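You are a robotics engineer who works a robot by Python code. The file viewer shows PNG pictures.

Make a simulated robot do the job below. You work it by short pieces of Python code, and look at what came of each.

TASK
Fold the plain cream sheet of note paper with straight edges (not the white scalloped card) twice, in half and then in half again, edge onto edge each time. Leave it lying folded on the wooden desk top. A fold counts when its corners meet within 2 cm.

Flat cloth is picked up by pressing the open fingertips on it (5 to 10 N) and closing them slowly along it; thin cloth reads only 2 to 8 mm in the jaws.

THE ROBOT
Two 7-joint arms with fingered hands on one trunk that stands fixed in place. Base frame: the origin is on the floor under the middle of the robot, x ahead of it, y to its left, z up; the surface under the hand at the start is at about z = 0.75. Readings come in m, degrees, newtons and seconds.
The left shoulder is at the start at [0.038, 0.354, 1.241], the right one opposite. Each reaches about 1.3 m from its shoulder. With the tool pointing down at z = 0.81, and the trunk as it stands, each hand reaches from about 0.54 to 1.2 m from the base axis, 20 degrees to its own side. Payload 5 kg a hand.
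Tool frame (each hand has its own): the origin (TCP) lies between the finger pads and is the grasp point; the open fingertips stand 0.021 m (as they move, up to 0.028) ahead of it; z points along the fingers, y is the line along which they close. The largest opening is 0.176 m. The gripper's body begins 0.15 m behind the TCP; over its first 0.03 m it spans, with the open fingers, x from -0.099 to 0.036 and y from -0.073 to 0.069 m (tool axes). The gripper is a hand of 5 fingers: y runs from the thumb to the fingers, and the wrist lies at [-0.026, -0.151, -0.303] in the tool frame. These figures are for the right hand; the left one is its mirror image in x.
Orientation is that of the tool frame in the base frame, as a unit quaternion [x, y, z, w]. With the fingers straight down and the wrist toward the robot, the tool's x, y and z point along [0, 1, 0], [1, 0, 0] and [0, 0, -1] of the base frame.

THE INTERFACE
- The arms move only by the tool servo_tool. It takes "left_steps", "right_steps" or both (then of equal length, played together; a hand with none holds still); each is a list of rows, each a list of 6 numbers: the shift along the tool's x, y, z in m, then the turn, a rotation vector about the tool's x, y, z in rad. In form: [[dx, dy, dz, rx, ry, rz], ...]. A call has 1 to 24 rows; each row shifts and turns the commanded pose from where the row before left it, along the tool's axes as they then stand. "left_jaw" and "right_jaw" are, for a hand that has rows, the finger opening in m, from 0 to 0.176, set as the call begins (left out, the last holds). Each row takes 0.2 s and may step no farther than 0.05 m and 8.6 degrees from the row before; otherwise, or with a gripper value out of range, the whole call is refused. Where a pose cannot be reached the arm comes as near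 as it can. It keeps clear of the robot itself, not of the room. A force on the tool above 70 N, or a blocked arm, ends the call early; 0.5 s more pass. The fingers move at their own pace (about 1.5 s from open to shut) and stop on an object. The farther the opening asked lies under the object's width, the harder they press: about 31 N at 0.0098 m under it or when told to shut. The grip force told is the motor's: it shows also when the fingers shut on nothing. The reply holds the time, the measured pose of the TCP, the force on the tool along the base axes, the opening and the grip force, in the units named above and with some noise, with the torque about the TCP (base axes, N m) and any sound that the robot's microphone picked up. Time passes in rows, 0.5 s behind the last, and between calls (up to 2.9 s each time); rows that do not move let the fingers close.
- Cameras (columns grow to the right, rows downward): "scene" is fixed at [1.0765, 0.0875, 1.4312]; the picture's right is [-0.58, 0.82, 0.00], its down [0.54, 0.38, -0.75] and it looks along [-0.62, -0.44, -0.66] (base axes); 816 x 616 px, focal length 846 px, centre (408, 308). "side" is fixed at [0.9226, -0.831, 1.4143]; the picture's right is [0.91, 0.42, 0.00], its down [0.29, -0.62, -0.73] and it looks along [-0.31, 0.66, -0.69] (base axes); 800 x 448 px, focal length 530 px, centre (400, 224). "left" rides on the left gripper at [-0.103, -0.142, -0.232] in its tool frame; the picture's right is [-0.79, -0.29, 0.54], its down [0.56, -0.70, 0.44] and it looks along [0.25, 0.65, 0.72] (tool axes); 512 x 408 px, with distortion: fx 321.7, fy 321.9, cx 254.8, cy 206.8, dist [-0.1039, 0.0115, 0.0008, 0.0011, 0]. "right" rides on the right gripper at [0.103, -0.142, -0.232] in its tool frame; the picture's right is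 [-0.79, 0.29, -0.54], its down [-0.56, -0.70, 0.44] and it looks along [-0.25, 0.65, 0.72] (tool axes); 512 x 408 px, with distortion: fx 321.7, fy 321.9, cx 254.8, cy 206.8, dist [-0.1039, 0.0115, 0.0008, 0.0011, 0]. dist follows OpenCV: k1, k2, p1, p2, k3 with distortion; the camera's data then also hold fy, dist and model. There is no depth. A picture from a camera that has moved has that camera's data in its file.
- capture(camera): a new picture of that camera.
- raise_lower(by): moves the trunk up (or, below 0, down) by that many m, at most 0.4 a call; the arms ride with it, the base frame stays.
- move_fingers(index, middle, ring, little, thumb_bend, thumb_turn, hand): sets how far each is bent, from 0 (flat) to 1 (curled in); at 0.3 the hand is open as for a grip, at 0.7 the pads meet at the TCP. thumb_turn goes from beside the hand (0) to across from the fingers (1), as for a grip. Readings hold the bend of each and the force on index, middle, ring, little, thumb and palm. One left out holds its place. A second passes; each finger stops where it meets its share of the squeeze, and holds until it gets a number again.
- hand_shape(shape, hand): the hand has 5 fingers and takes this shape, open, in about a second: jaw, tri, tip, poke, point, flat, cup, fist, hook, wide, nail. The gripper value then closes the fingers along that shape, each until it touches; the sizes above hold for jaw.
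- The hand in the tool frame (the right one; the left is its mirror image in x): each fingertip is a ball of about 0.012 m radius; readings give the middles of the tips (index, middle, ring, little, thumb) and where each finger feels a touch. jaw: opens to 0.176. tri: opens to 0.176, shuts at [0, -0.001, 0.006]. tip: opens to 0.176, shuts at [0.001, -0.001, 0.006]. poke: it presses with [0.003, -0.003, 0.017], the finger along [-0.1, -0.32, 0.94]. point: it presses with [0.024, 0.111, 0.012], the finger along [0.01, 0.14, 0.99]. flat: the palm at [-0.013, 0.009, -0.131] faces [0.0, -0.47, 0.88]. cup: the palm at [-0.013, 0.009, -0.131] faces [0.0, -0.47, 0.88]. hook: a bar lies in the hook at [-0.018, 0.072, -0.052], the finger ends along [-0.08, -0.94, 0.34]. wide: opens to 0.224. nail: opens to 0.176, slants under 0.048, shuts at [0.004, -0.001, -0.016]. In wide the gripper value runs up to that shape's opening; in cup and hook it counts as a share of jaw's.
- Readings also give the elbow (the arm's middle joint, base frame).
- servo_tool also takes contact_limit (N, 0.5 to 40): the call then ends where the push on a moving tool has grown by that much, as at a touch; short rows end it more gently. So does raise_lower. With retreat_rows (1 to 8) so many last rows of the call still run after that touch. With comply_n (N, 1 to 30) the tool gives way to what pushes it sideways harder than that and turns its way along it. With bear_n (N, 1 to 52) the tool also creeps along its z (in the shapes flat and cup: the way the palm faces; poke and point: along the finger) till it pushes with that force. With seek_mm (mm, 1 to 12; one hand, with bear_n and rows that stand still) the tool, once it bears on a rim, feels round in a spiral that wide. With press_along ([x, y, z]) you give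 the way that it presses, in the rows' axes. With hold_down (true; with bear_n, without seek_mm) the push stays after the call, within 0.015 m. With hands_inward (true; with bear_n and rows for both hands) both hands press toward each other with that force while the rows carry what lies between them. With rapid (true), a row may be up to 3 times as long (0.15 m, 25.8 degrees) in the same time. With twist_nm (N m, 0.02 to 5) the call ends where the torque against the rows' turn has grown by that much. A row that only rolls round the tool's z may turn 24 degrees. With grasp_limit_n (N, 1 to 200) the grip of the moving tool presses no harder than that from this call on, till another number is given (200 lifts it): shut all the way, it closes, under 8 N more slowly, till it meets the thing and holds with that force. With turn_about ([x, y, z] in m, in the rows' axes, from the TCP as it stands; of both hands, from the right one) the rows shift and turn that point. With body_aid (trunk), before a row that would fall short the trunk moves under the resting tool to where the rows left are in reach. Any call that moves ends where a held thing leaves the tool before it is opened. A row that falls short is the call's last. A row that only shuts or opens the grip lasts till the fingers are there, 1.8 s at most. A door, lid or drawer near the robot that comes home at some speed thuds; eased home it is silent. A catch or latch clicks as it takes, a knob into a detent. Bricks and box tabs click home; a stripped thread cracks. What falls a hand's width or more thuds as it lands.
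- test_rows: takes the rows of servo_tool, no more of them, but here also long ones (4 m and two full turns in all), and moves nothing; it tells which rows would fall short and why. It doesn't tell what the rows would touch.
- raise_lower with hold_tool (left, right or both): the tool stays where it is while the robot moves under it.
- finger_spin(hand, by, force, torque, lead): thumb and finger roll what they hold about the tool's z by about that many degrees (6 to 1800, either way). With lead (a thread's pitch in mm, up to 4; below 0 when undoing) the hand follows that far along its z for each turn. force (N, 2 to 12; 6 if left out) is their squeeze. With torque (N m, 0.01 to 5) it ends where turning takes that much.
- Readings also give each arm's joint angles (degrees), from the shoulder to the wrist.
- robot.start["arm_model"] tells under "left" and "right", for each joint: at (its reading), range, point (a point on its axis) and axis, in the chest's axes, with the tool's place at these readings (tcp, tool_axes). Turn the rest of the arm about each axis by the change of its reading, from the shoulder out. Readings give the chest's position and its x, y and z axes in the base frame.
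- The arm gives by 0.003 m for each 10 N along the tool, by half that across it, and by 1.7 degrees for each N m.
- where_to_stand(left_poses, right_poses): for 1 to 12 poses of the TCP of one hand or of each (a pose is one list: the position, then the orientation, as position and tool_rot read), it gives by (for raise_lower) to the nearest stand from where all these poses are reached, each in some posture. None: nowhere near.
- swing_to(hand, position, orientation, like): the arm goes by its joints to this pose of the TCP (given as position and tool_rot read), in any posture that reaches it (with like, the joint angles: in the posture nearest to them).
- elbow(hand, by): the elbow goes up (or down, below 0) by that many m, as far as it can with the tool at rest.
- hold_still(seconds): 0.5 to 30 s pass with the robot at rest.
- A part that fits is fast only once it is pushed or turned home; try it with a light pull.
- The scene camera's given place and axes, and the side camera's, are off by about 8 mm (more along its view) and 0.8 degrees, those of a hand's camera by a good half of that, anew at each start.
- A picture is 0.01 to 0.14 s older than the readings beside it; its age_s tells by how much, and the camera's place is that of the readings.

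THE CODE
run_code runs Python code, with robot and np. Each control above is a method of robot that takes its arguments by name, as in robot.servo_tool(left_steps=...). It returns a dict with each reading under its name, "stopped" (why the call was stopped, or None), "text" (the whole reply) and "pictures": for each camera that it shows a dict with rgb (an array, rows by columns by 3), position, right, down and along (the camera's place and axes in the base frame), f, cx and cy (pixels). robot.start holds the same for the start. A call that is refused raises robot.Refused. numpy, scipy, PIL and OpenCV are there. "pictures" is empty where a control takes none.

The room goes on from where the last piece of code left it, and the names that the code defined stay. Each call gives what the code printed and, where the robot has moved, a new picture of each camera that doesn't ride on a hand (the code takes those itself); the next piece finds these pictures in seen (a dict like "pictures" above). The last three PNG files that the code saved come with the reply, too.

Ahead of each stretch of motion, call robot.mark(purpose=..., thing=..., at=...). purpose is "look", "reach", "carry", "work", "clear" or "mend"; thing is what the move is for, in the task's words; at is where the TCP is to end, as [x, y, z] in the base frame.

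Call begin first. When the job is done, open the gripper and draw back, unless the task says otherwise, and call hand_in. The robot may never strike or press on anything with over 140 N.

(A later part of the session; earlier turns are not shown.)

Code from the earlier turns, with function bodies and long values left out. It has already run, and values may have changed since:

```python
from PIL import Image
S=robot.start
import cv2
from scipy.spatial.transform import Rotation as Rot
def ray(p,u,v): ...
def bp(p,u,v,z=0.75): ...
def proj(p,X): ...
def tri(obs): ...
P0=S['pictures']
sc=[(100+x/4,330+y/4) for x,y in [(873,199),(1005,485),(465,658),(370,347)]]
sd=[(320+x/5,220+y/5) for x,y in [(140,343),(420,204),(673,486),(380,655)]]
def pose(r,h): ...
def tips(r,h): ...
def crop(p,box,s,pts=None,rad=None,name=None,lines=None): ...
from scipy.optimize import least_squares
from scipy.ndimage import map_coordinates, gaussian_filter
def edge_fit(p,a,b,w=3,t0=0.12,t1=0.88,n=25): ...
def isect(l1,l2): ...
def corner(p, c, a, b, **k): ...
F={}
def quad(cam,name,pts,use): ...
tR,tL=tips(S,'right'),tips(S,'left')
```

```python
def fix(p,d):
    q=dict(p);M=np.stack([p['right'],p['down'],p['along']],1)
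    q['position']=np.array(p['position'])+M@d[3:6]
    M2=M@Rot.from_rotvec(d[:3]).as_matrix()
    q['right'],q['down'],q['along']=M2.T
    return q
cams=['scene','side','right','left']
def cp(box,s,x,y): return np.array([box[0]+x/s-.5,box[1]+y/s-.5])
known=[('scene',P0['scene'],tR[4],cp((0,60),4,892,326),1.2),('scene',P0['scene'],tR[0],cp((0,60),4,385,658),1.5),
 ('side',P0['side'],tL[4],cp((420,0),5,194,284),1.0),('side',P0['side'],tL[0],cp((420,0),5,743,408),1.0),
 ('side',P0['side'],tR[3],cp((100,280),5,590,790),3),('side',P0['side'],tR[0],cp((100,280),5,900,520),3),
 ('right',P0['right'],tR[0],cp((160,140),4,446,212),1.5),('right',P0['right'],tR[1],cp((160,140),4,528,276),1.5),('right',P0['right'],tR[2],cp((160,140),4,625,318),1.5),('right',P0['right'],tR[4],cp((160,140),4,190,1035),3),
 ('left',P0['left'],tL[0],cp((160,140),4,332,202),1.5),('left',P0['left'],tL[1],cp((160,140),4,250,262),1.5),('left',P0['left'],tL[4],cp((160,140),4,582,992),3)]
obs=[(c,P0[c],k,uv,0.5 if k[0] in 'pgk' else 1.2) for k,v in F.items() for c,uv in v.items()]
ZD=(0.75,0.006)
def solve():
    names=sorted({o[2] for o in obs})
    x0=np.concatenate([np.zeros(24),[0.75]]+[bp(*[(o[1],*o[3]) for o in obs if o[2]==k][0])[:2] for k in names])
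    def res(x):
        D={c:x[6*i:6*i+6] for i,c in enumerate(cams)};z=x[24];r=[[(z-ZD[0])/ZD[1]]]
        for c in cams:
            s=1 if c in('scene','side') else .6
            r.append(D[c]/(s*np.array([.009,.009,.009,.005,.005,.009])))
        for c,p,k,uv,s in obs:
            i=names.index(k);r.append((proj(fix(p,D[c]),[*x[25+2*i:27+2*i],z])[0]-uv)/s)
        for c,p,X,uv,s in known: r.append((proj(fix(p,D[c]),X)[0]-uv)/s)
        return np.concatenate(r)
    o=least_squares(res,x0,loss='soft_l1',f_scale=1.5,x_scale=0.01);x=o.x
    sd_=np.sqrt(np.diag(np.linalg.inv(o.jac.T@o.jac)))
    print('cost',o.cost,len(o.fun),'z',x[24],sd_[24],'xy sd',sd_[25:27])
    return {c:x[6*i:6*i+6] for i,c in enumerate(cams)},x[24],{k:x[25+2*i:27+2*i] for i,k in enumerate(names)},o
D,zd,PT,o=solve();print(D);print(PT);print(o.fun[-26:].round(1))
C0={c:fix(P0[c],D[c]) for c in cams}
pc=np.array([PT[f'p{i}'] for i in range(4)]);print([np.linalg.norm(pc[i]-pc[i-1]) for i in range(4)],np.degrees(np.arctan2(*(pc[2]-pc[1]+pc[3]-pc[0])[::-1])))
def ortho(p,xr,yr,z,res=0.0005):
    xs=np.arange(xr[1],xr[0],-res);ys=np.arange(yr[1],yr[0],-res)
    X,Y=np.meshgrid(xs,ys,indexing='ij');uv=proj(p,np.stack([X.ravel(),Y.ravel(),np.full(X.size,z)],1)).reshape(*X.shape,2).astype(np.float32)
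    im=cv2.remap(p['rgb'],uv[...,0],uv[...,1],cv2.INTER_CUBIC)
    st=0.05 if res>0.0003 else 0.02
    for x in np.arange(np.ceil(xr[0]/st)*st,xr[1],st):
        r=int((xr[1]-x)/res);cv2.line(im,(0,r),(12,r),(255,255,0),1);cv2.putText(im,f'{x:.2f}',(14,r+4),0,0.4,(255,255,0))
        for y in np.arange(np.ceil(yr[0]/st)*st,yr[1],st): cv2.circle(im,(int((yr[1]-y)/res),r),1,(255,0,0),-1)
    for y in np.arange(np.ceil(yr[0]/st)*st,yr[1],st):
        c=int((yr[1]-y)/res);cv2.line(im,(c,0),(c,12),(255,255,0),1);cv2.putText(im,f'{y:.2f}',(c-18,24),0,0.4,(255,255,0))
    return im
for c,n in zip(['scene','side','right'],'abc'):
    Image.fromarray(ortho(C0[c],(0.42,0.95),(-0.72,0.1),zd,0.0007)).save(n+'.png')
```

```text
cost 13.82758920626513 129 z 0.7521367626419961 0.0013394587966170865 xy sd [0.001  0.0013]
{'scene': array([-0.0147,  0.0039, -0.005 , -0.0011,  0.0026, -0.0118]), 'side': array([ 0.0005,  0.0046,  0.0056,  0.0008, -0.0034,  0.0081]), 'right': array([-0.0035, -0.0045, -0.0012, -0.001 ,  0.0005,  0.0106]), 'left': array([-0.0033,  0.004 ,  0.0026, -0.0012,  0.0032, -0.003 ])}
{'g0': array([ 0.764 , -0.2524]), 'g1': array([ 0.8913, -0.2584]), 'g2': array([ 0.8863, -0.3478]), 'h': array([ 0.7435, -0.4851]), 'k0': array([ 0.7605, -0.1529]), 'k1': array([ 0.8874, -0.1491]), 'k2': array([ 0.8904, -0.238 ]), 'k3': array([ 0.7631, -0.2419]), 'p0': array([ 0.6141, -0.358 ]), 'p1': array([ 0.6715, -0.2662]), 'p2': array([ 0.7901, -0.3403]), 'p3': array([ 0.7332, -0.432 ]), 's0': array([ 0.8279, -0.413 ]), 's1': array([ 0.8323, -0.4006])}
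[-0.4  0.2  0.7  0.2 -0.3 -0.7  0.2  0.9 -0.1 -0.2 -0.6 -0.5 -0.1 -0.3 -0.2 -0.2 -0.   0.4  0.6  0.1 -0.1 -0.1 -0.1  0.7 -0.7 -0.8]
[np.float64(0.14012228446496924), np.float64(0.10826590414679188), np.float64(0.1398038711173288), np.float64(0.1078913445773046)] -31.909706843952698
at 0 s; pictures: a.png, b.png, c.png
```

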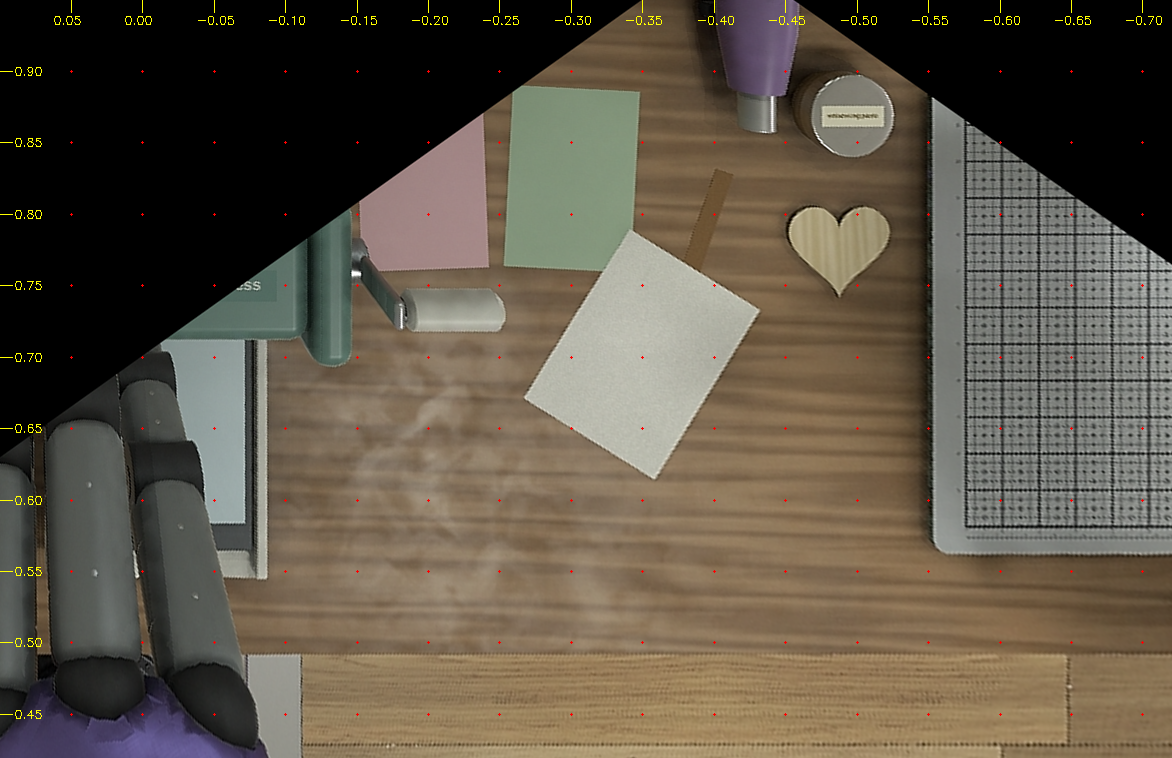

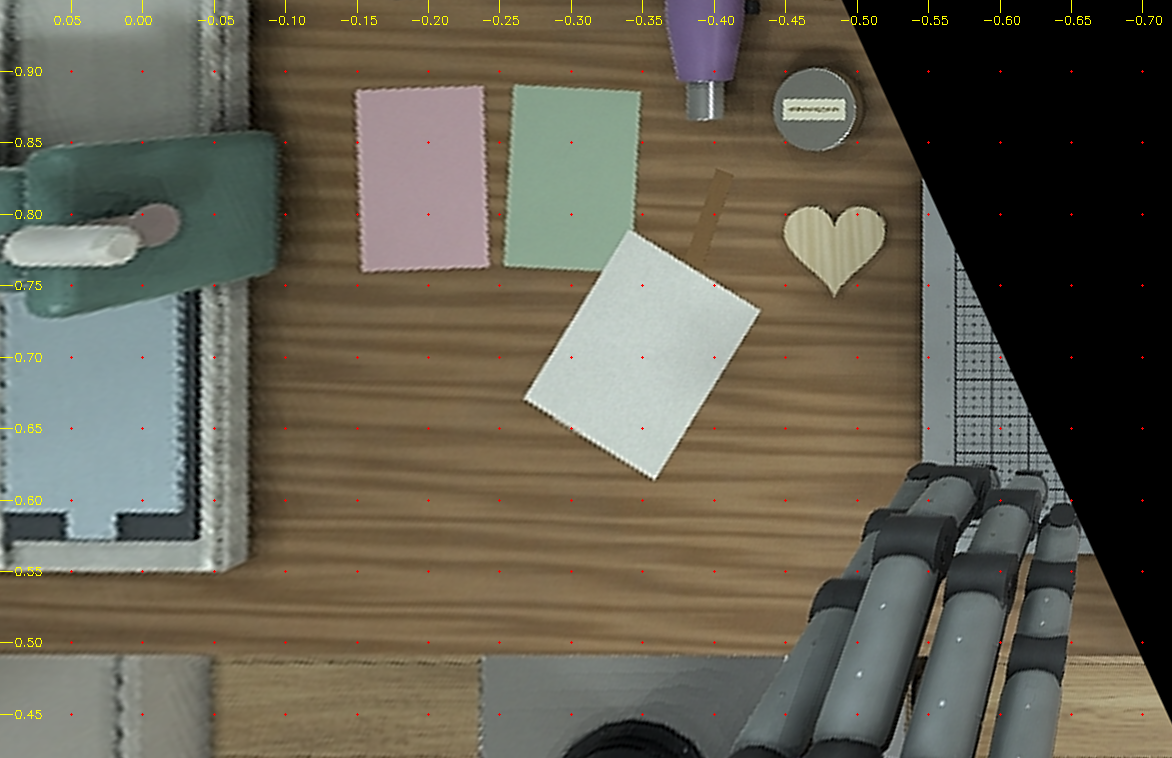

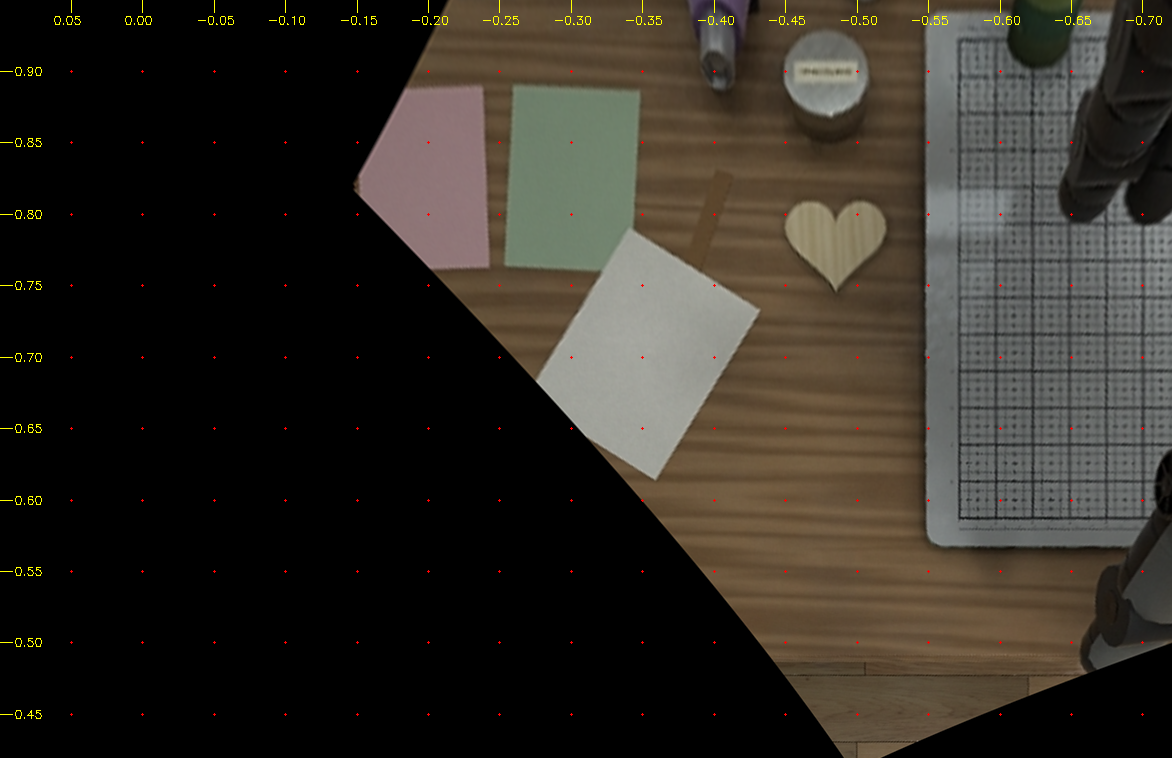

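```python
AM=S['arm_model']
def chest(r): return np.array(r['chest position']),np.array(r['chest axes']).T
def fk(h,q,r=None,full=False):
    m=AM[h];R=np.eye(3);t=np.zeros(3);pts=[]
    for a,p,qq,q0 in zip(m['axis'],m['point'],q,m['at']):
        a=np.array(a)/np.linalg.norm(a);p=np.array(p);pts.append(R@p+t)
        Ri=Rot.from_rotvec(a*np.radians(qq-q0)).as_matrix();t=t+R@(p-Ri@p);R=R@Ri
    cpos,cR=chest(r or S)
    P=cpos+cR@(R@np.array(m['tcp'])+t);O=cR@R@np.array(m['tool_axes']).T
    return (P,O,[cpos+cR@x for x in pts]) if full else (P,O)
print(fk('right',S['right_joint angles']),pose(S,'right'))
def Rp(phi,yaw=0,roll=0):
    f=np.radians(phi);R=np.stack([[0,1,0],[np.sin(f),0,np.cos(f)],[np.cos(f),0,-np.sin(f)]],1)
    return Rot.from_euler('z',yaw,degrees=True).as_matrix()@Rot.from_euler('x',roll,degrees=True).as_matrix()@R
def Q(R): return list(Rot.from_matrix(R).as_quat())
def rows_from(p,R,way):
    out=[]
    for p2,R2 in way:
        out.append([float(v) for v in np.concatenate([R.T@(np.array(p2)-p),Rot.from_matrix(R.T@R2).as_rotvec()])]);p,R=np.array(p2),R2
    return out
pR,RR=pose(S,'right');pL,RL=pose(S,'left')
for phi in (0,15,30,45):
    way=[([0.69,-0.34,0.82],Rp(90,-32)),([0.69,-0.34,0.77],Rp(90,-32)),([0.54,-0.33,0.77],Rp(90)),([0.465,-0.33,0.78],Rp(60)),([0.465,-0.33,0.752],Rp(phi)),([0.48,-0.33,0.80],Rp(60)),([0.54,-0.33,0.81],Rp(100)),([0.585,-0.33,0.775],Rp(140))]
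    print(phi,robot.test_rows(right_steps=rows_from(pR,RR,way))['text'])
for yaw in (-45,-70,-90):
    way=[(np.array([0.57,-0.28,0.80])-Rp(90,yaw)@np.array([0,0.17,0]),Rp(90,yaw)),(np.array([0.57,-0.28,0.75])-Rp(100,yaw)@np.array([0,0.17,0]),Rp(100,yaw))]
    print(yaw,robot.test_rows(left_steps=rows_from(pL,RL,way))['text'])
```

```text
(array([ 0.5604, -0.6156,  0.907 ]), array([[ 0.0045,  0.9999,  0.0098],
       [ 1.    , -0.0045,  0.0055],
       [ 0.0055,  0.0097, -0.9999]])) (array([ 0.5745, -0.6159,  0.8991]), array([[ 0.0028,  1.    , -0.0014],
       [ 1.    , -0.0028,  0.0042],
       [ 0.0042, -0.0014, -1.    ]]))
0 right hand would fall short: row 4, 5, 6, 7 (row 4: joint 4 at its end (1 is at the shoulder); short by 0.069 m and 26.0 degrees; another posture of the arm reaches the last pose; with body_aid the robot looks for a place from which the rows are in reach)
right fingertips at the last pose, as now bent (base frame): [[0.642, -0.319, 0.695], [0.642, -0.349, 0.695], [0.647, -0.378, 0.698], [0.67, -0.405, 0.721], [0.515, -0.33, 0.851]]
15 right hand would fall short: row 4, 5, 6, 7 (row 4: joint 4 at its end (1 is at the shoulder); short by 0.069 m and 26.0 degrees; another posture of the arm reaches the last pose; with body_aid the robot looks for a place from which the rows are in reach)
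right fingertips at the last pose, as now bent (base frame): [[0.642, -0.319, 0.695], [0.642, -0.349, 0.695], [0.647, -0.378, 0.698], [0.67, -0.405, 0.721], [0.515, -0.33, 0.851]]
30 right hand would fall short: row 4, 5, 6, 7 (row 4: joint 4 at its end (1 is at the shoulder); short by 0.069 m and 26.0 degrees; another posture of the arm reaches the last pose; with body_aid the robot looks for a place from which the rows are in reach)
right fingertips at the last pose, as now bent (base frame): [[0.642, -0.319, 0.695], [0.642, -0.349, 0.695], [0.647, -0.378, 0.698], [0.67, -0.405, 0.721], [0.515, -0.33, 0.851]]
45 right hand would fall short: row 4, 5, 6, 7 (row 4: joint 4 at its end (1 is at the shoulder); short by 0.069 m and 26.0 degrees; another posture of the arm reaches the last pose; with body_aid the robot looks for a place from which the rows are in reach)
right fingertips at the last pose, as now bent (base frame): [[0.642, -0.319, 0.695], [0.642, -0.349, 0.695], [0.647, -0.378, 0.698], [0.67, -0.405, 0.721], [0.515, -0.33, 0.851]]
-45 every row is in reach
left fingertips at the last pose, as now bent (base frame): [[0.512, -0.238, 0.757], [0.533, -0.216, 0.756], [0.555, -0.197, 0.763], [0.576, -0.18, 0.795], [0.38, -0.09, 0.794]]
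-70 every row is in reach
left fingertips at the last pose, as now bent (base frame): [[0.535, -0.217, 0.757], [0.563, -0.207, 0.756], [0.591, -0.199, 0.763], [0.617, -0.192, 0.795], [0.478, -0.028, 0.794]]
-90 every row is in reach
left fingertips at the last pose, as now bent (base frame): [[0.558, -0.209, 0.757], [0.588, -0.209, 0.756], [0.617, -0.211, 0.763], [0.644, -0.214, 0.795], [0.569, -0.012, 0.794]]
at 0 s; pictures: scene, side
```

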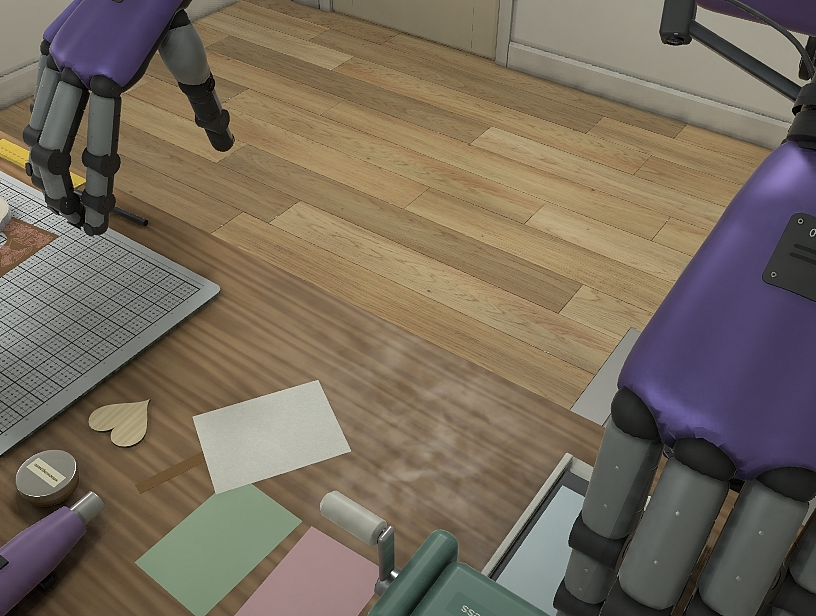

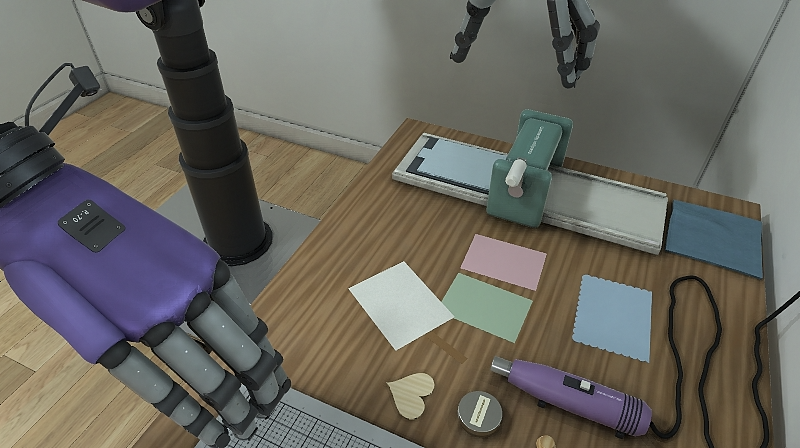

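```python
def ik(h,p,R,q0,dz=0,w=0.02,r=None):
    rg=np.array(AM[h]['range']);q0=np.clip(np.array(q0,float),rg[:,0]+1.01,rg[:,1]-1.01)
    def f(q):
        P,O=fk(h,q,r);return np.concatenate([(P+[0,0,dz]-p)*1000,Rot.from_matrix(O@R.T).as_rotvec()*300,(q-q0)*w])
    o=least_squares(f,q0,bounds=(rg[:,0]+1,rg[:,1]-1));return o.x,np.linalg.norm(o.fun[:6])
def interp(p,R,p2,R2,n):
    rv=Rot.from_matrix(R.T@R2).as_rotvec()
    return [(np.array(p)+(np.array(p2)-p)*t,R@Rot.from_rotvec(rv*t).as_matrix()) for t in np.arange(1,n+1)/n]
def follow(h,way,dz,q=None,start=None,r=None,verbose=True):
    q=q if q is not None else AM[h]['at'];p,R=start or pose(S,h)
    for p2,R2 in way:
        e=0
        for a,b in interp(p,R,p2,R2,4): q,ee=ik(h,a,b,q,dz,r=r);e=max(e,ee)
        p,R=np.array(p2),R2
        if verbose: print('  ',np.round(p2,3),q.round(0),round(e,1),'elbow',(fk(h,q,r,True)[2][3]+[0,0,dz]).round(2))
    return q
for dz in (0.1,0.2,0.3):
    print('dz',dz)
    follow('right',[([0.69,-0.34,0.77],Rp(90,-32)),([0.54,-0.33,0.77],Rp(90)),([0.465,-0.33,0.78],Rp(60)),([0.465,-0.33,0.752],Rp(45)),([0.465,-0.33,0.752],Rp(30)),([0.465,-0.33,0.752],Rp(15)),([0.48,-0.33,0.80],Rp(60)),([0.54,-0.33,0.81],Rp(100)),([0.585,-0.33,0.775],Rp(140))],dz)
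    follow('left',[(np.array([0.57,-0.28,0.78])-Rp(100,y)@np.array([0,0.17,0]),Rp(100,y)) for y in (-50,-70,-90)],dz)
for phi in (15,30,45,60):
    way=[([0.69,-0.34,0.77],Rp(90,-32)),([0.465,-0.33,0.752],Rp(phi)),([0.48,-0.33,0.80],Rp(70)),([0.585,-0.33,0.775],Rp(140))]
    print(phi,robot.where_to_stand(right_poses=[list(p)+Q(R) for p,R in way],left_poses=[list(np.array([0.57,-0.28,0.76])-Rp(100,-70)@np.array([0,0.17,0]))+Q(Rp(100,-70))])['text'])
```

```text
dz 0.1
   [ 0.69 -0.34  0.77] [ 35.  39. -51. 115.  12. -98.  81.] 0.0 elbow [ 0.27 -0.64  1.  ]
   [ 0.54 -0.33  0.77] [ 26.  58. -55. 134.  15. -77.  68.] 0.0 elbow [ 0.17 -0.76  1.08]
   [ 0.465 -0.33   0.78 ] [  2.  62. -64. 140. -48. -71.  93.] 0.0 elbow [ 0.04 -0.78  1.08]
   [ 0.465 -0.33   0.752] [ -3.  58. -68. 127. -75. -72. 108.] 0.0 elbow [ 0.02 -0.76  1.05]
   [ 0.465 -0.33   0.752] [ -3.  53. -70. 115. -94. -79. 119.] 0.0 elbow [ 0.01 -0.73  1.01]
   [ 0.465 -0.33   0.752] [  -2.   47.  -71.  102. -108.  -88.  129.] 0.0 elbow [ 0.01 -0.7   0.98]
   [ 0.48 -0.33  0.8 ] [  7.  64. -66. 141. -44. -72.  92.] 0.0 elbow [ 0.06 -0.79  1.09]
   [ 0.54 -0.33  0.81] [ 36.  57. -55. 132.  34. -84.  64.] 3.6 elbow [ 0.21 -0.76  1.1 ]
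   [ 0.585 -0.33   0.775] [  51.   38.  -56.   90.   66. -104.   42.] 0.0 elbow [ 0.35 -0.64  1.07]
   [ 0.462 -0.152  0.81 ] [ 74.   9. -98. 111.  45. -73.  59.] 0.0 elbow [0.51 0.39 1.17]
   [ 0.513 -0.123  0.81 ] [ 78.  13. -99. 106.  59. -59.  30.] 0.0 elbow [0.51 0.43 1.2 ]
   [ 0.57  -0.113  0.81 ] [ 80.  13. -97.  95.  78. -54.  -7.] 0.0 elbow [0.52 0.43 1.21]
dz 0.2
   [ 0.69 -0.34  0.77] [ 28.  35. -50. 107.   5. -89.  81.] 0.0 elbow [ 0.23 -0.62  1.07]
   [ 0.54 -0.33  0.77] [ 20.  54. -57. 125.   7. -68.  69.] 0.0 elbow [ 0.14 -0.74  1.14]
   [ 0.465 -0.33   0.78 ] [ -4.  56. -61. 127. -55. -64.  99.] 0.0 elbow [ 0.01 -0.75  1.14]
   [ 0.465 -0.33   0.752] [ -6.  51. -64. 113. -81. -67. 116.] 0.0 elbow [-0.01 -0.72  1.1 ]
   [ 0.465 -0.33   0.752] [ -5.  45. -67. 100. -99. -77. 129.] 0.0 elbow [-0.01 -0.68  1.07]
   [ 0.465 -0.33   0.752] [  -2.   38.  -68.   84. -112.  -89.  138.] 0.0 elbow [ 0.   -0.64  1.03]
   [ 0.48 -0.33  0.8 ] [  2.  58. -64. 129. -52. -66.  98.] 0.0 elbow [ 0.04 -0.76  1.15]
   [ 0.54 -0.33  0.81] [ 31.  55. -59. 125.  26. -76.  64.] 0.0 elbow [ 0.19 -0.74  1.17]
   [ 0.585 -0.33   0.775] [ 47.  35. -58.  83.  61. -96.  38.] 0.0 elbow [ 0.34 -0.62  1.14]
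   [ 0.462 -0.152  0.81 ] [  69.    8. -104.  105.   38.  -66.   59.] 0.0 elbow [0.49 0.39 1.22]
   [ 0.513 -0.123  0.81 ] [  75.   11. -107.  100.   54.  -50.   31.] 0.0 elbow [0.5  0.42 1.27]
   [ 0.57  -0.113  0.81 ] [  78.   10. -106.   89.   78.  -44.   -9.] 0.0 elbow [0.51 0.41 1.29]
dz 0.3
   [ 0.69 -0.34  0.77] [ 23.  31. -49.  96.  -2. -79.  81.] 0.0 elbow [ 0.2  -0.59  1.13]
   [ 0.54 -0.33  0.77] [ 14.  49. -56. 114.   0. -60.  69.] 0.0 elbow [ 0.12 -0.71  1.2 ]
   [ 0.465 -0.33   0.78 ] [ -8.  48. -56. 113. -63. -56. 105.] 0.0 elbow [-0.02 -0.71  1.19]
   [ 0.465 -0.33   0.752] [ -8.  42. -60.  97. -90. -63. 126.] 0.0 elbow [-0.03 -0.67  1.16]
   [ 0.465 -0.33   0.752] [  -5.   36.  -64.   82. -106.  -76.  139.] 0.0 elbow [-0.02 -0.62  1.12]
   [ 0.465 -0.33   0.752] [  -1.   27.  -66.   62. -116.  -92.  150.] 0.0 elbow [ 0.01 -0.55  1.08]
   [ 0.48 -0.33  0.8 ] [ -2.  51. -62. 115. -59. -59. 105.] 0.0 elbow [ 0.02 -0.72  1.2 ]
   [ 0.54 -0.33  0.81] [ 26.  51. -62. 116.  19. -67.  65.] 0.0 elbow [ 0.18 -0.72  1.24]
   [ 0.585 -0.33   0.775] [ 44.  31. -61.  72.  58. -87.  33.] 0.0 elbow [ 0.34 -0.58  1.21]
   [ 0.462 -0.152  0.81 ] [  64.    6. -109.   96.   32.  -58.   60.] 0.0 elbow [0.46 0.37 1.28]
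   [ 0.513 -0.123  0.81 ] [  72.    8. -114.   91.   50.  -41.   33.] 0.0 elbow [0.49 0.39 1.34]
   [ 0.57  -0.113  0.81 ] [  75.    6. -115.   80.   81.  -35.  -12.] 0.0 elbow [0.51 0.37 1.36]
15 by: 0.1
30 by: 0.1
45 by: 0.1
60 by: 0.1
at 0 s; pictures: scene, side
```

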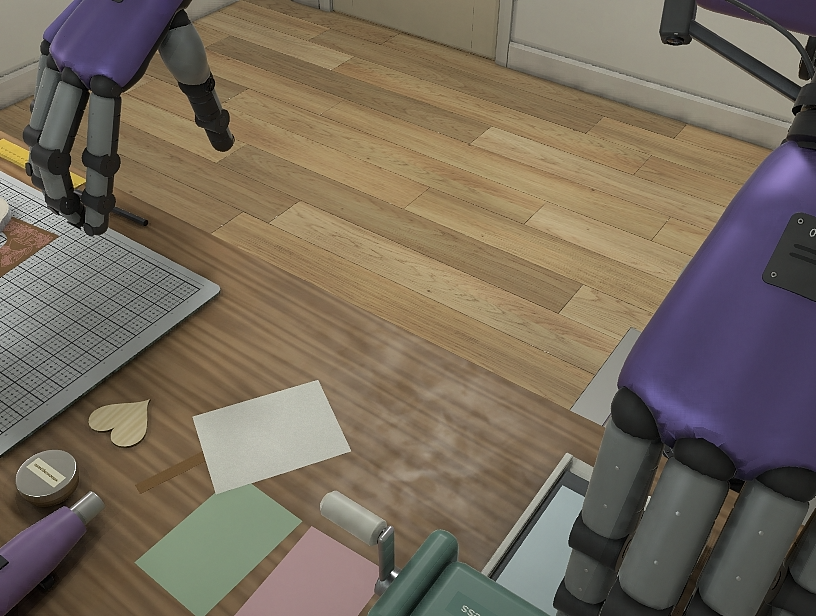

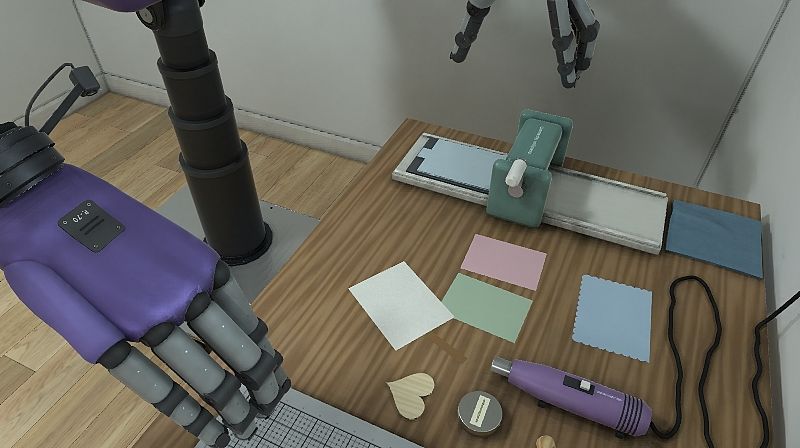

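```python
from scipy.interpolate import PchipInterpolator, CubicSpline
LAST=S
def show(r,hs=('right','left')):
    global LAST;LAST=r
    print('t',r['t'],'stopped',r['stopped'])
    for h in hs:
        p,R=pose(r,h)
        print(h,p,'z',R[:,2].round(3),'y',R[:,1].round(3),'F',r[h+'_wrist_force'],'w',r[h+'_gripper_width'],'g',r[h+'_grasp_force'],'ff',r[h+'_finger forces'])
        print('   tips',tips(r,h).round(4).tolist(),'bend',r[h+'_bend'],'q',r[h+'_joint angles'])
    extra=[l for l in r['text'].split('\n') if not l.startswith(('left_','right_','t:','chest','trunk'))]
    if extra: print(extra)
    return r
def smooth(start,way,v=0.03,w=6.0,n=None,ease=True):
    """flowing path through the way points, even pace, eased at the ends"""
    Ps=np.array([start[0]]+[np.array(a,float) for a,b in way]);Rs=[start[1]]+[b for a,b in way]
    from scipy.spatial.transform import RotationSpline
    d=[max(np.linalg.norm(Ps[i+1]-Ps[i])/v,np.degrees(Rot.from_matrix(Rs[i].T@Rs[i+1]).magnitude())/w,1e-3) for i in range(len(way))]
    s=np.concatenate([[0],np.cumsum(d)])
    if n is None: n=max(1,int(np.ceil(s[-1]*(1.15 if ease else 1))))
    t=np.arange(1,n+1)/n
    if ease: t=0.55*t+0.45*(t*t*(3-2*t))
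    fp=PchipInterpolator(s,Ps)
    rv=np.array([Rot.from_matrix(Rs[0].T@R).as_rotvec() for R in Rs]);fr=PchipInterpolator(s,rv)
    return [(fp(x*s[-1]),Rs[0]@Rot.from_rotvec(fr(x*s[-1])).as_matrix()) for x in t]
def cap(*cs):
    return {c:fix(robot.capture(camera=c)['pictures'][c],D[c]) for c in cs}
SHEET='cream sheet of note paper'
ctr=pc.mean(0);ang=-31.9;ea=np.array([np.cos(np.radians(ang)),np.sin(np.radians(ang))]);eb=np.array([-ea[1],ea[0]])
g=ctr+0.004*ea+0.024*eb
robot.mark(purpose='reach',thing=SHEET,at=[float(g[0]),float(g[1]),0.77])
r=show(robot.raise_lower(by=0.2,hold_tool='both'))
print(r['chest position'],r['chest axes'])
r=show(robot.hand_shape(shape='tip',hand='right'),['right']);print(r['right_fingertips'])
st=pose(r,'right')
way=smooth(st,[([0.665,-0.40,0.86],Rp(90,-24)),([g[0],g[1],0.795],Rp(90,ang))],v=0.035)
rows=rows_from(*st,way);print(len(rows),robot.test_rows(right_steps=rows)['text'])
r=show(robot.servo_tool(right_steps=rows,right_jaw=0.026),['right']);print(r['right_fingertips'])
C=cap('scene','side','right')
crop(C['scene'],(100,130,460,520),3,tips(r,'right'),0.012,'a.png');crop(C['side'],(260,100,520,380),4,tips(r,'right'),0.012,'b.png');crop(C['right'],(0,0,512,408),2,tips(r,'right'),0.012,'c.png')
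```

```text
t 3.7 stopped None
right [ 0.5733 -0.6155  0.898 ] z [-0.006  0.006 -1.   ] y [ 1.    -0.001 -0.006] F [0.1, 0.0, -0.3] w 0.1757 g 0.1 ff [0.0, 0.0, 0.1, 0.0, 0.1, 0.0]
   tips [[0.6728, -0.6046, 0.8918], [0.673, -0.6343, 0.8897], [0.6743, -0.6638, 0.8963], [0.6718, -0.691, 0.9292], [0.4722, -0.6155, 0.8945]] bend [0.3, 0.3, 0.3, 0.3, 0.3, 0.97] q [8.8, 89.8, -39.2, 121.5, 37.2, -37.5, 59.2]
left [0.7384 0.0463 0.9794] z [ 0.  0. -1.] y [1. 0. 0.] F [-0.1, 0.0, 0.0] w 0.1757 g 0.1 ff [0.1, 0.1, 0.0, 0.0, 0.1, 0.0]
   tips [[0.839, 0.0348, 0.9734], [0.8377, 0.0649, 0.9732], [0.8397, 0.0939, 0.9796], [0.8365, 0.121, 1.0112], [0.6375, 0.0467, 0.9751]] bend [0.3, 0.3, 0.3, 0.3, 0.3, 0.97] q [75.2, 24.2, -89.8, 106.6, 37.2, -84.1, 85.3]
[0.0233, -0.0005, 1.4398] [[0.9997, -0.0002, -0.0235], [0.0002, 1.0, 0.0001], [0.0235, -0.0001, 0.9997]]
t 4.6 stopped None
right [ 0.5742 -0.615   0.8986] z [-0.006  0.006 -1.   ] y [ 1.    -0.006 -0.006] F [-1.7, -0.6, 0.6] w 0.1757 g 0.0 ff [0.0, 0.1, 0.0, 0.0, 0.0, 0.0]
   tips [[0.6752, -0.6153, 0.8929], [0.5686, -0.6314, 0.9771], [0.5625, -0.6595, 0.9911], [0.5582, -0.6798, 0.9955], [0.4731, -0.6146, 0.8951]] bend [0.3, 0.92, 0.93, 0.92, 0.31, 0.97] q [8.8, 89.8, -39.2, 121.7, 37.0, -37.8, 59.5]
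[[0.0002, 0.101, 0.0051], [-0.016, -0.006, -0.0786], [-0.044, -0.012, -0.0927], [-0.0643, -0.0162, -0.0972], [-0.0002, -0.1011, 0.0041]]
12 every row is in reach
right fingertips at the last pose, as now bent (base frame): [[0.801, -0.384, 0.792], [0.702, -0.342, 0.875], [0.682, -0.363, 0.888], [0.668, -0.378, 0.894], [0.63, -0.279, 0.792]]
t 7.6 stopped None
right [ 0.7172 -0.3309  0.7974] z [ 0.003 -0.001 -1.   ] y [ 0.85  -0.526  0.003] F [-0.2, 0.2, -0.3] w 0.0234 g 0.0 ff [0.0, 0.0, 0.0, 0.0, 0.0, 0.0]
   tips [[0.7394, -0.3428, 0.791], [0.7031, -0.3396, 0.8795], [0.6843, -0.3623, 0.8945], [0.6721, -0.3767, 0.9053], [0.6941, -0.3165, 0.7915]] bend [0.64, 0.93, 0.95, 0.96, 0.65, 1.0] q [27.7, 33.6, -48.7, 105.8, 5.2, -90.6, 78.5]
["right joints allow a turn about the tool's z of: [40.0, -240.0]"]
[[0.0015, 0.0251, 0.0065], [-0.0148, -0.0072, -0.0821], [-0.044, -0.0112, -0.0972], [-0.0626, -0.014, -0.108], [0.0001, -0.0273, 0.0058]]
at 8 s; pictures: scene, side, a.png, b.png, c.png
```

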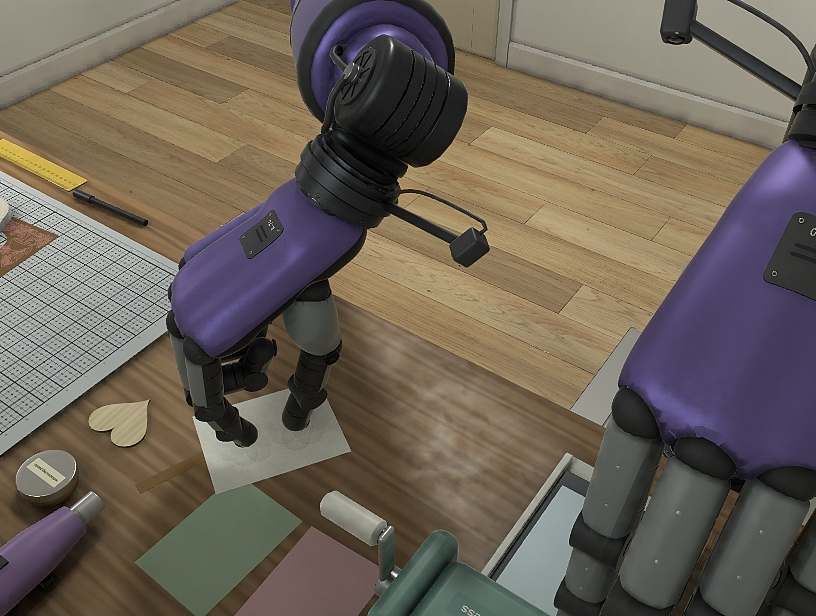

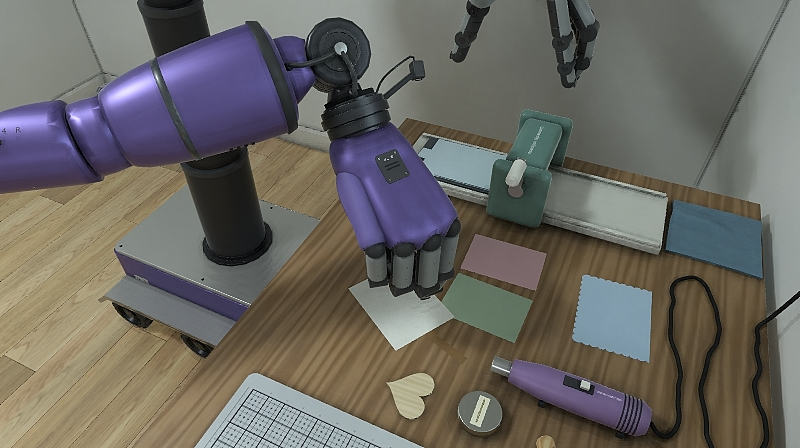

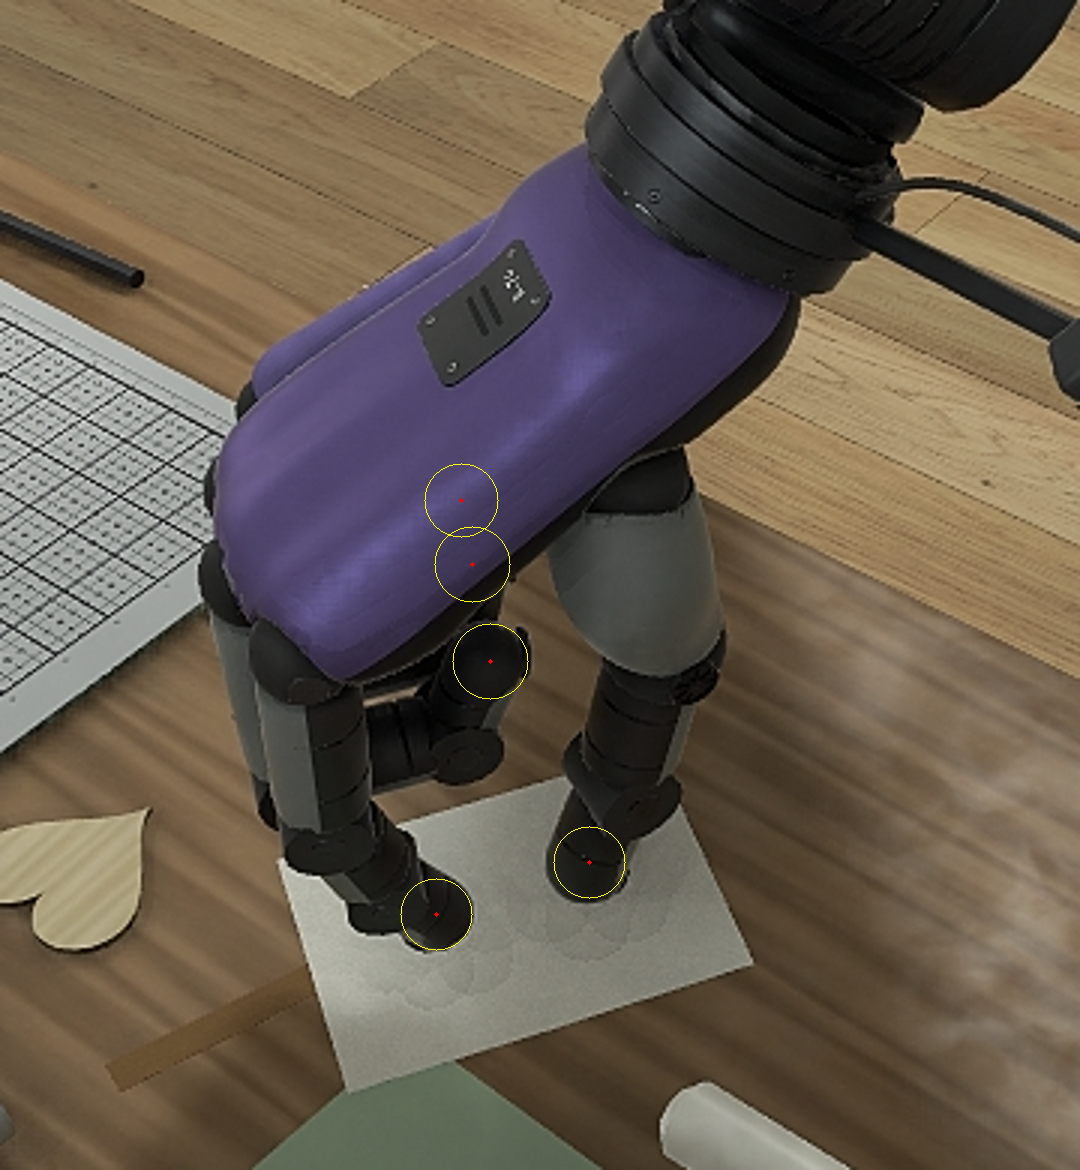

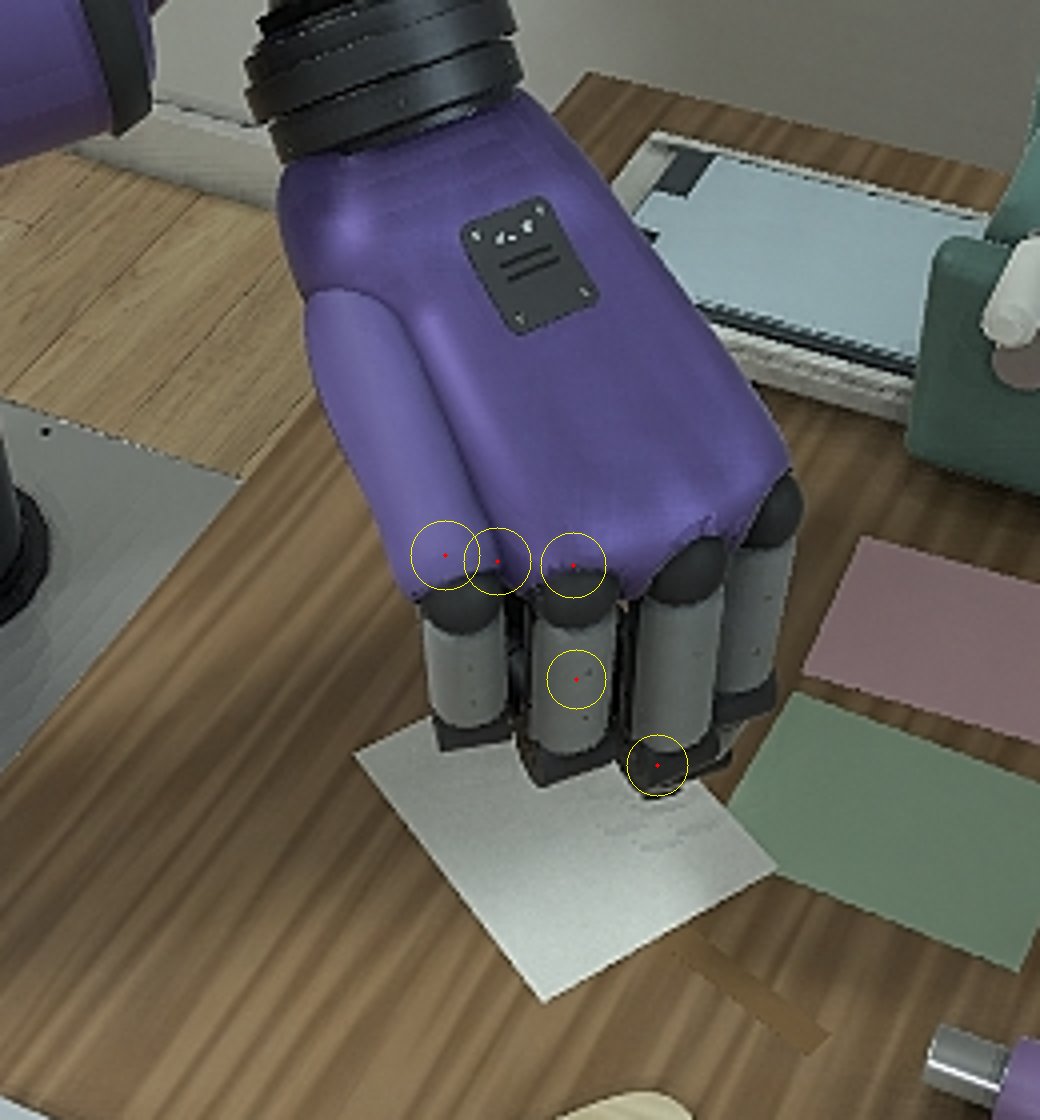

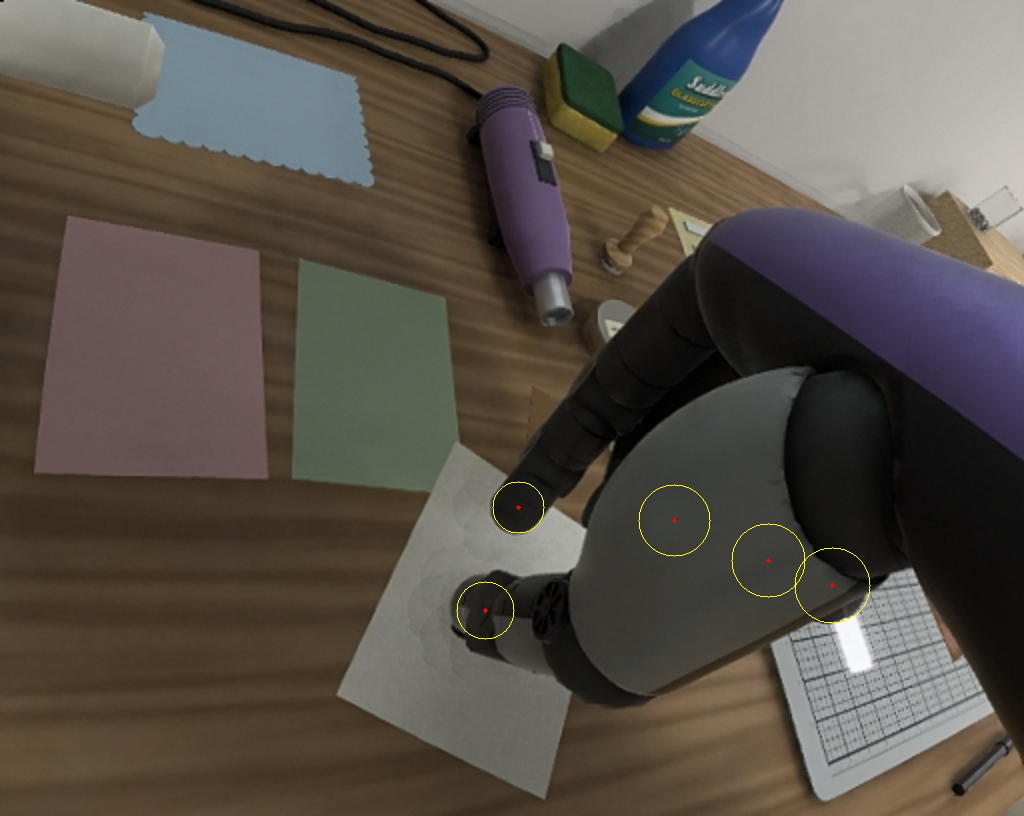

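```python
robot.mark(purpose='reach',thing=SHEET,at=[0.717,-0.331,0.769])
r=show(robot.servo_tool(right_steps=[[0,0,0.012,0,0,0],[0,0,0.008,0,0,0]]+[[0,0,0.002,0,0,0]]*7,contact_limit=3),['right'])
print({k:v for k,v in r.items() if 'touch' in k}, r['right_ft_torque'])
C=cap('scene','right')
crop(C['scene'],(160,350,380,520),5,tips(r,'right'),0.012,'a.png');crop(C['right'],(140,200,340,408),4,tips(r,'right'),0.012,'c.png');
```

```text
t 9.8 stopped stopped in row 6 (right hand): the force on the tool changed by as much as was asked; the commanded pose now lies on the row's line, as far along as the tool got
right [ 0.7168 -0.3306  0.772 ] z [ 0.003  0.002 -1.   ] y [ 0.85  -0.526  0.002] F [-0.3, 0.8, 0.2] w 0.0271 g 0.1 ff [0.0, 0.0, 0.0, 0.1, 0.0, 0.0]
   tips [[0.739, -0.3425, 0.7656], [0.7026, -0.3396, 0.854], [0.6838, -0.3623, 0.869], [0.6716, -0.3767, 0.8798], [0.6937, -0.3166, 0.768]] bend [0.64, 0.93, 0.95, 0.96, 0.64, 1.0] q [26.5, 33.0, -48.9, 103.8, 3.8, -88.1, 79.0]
["right joints allow a turn about the tool's z of: [50.0, -240.0]", "stopped in row 6 (right hand): the force on the tool changed by as much as was asked; the commanded pose now lies on the row's line, as far along as the tool got"]
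{} [0.01, -0.04, 0.02]
at 10 s; pictures: scene, side, a.png, c.png
```

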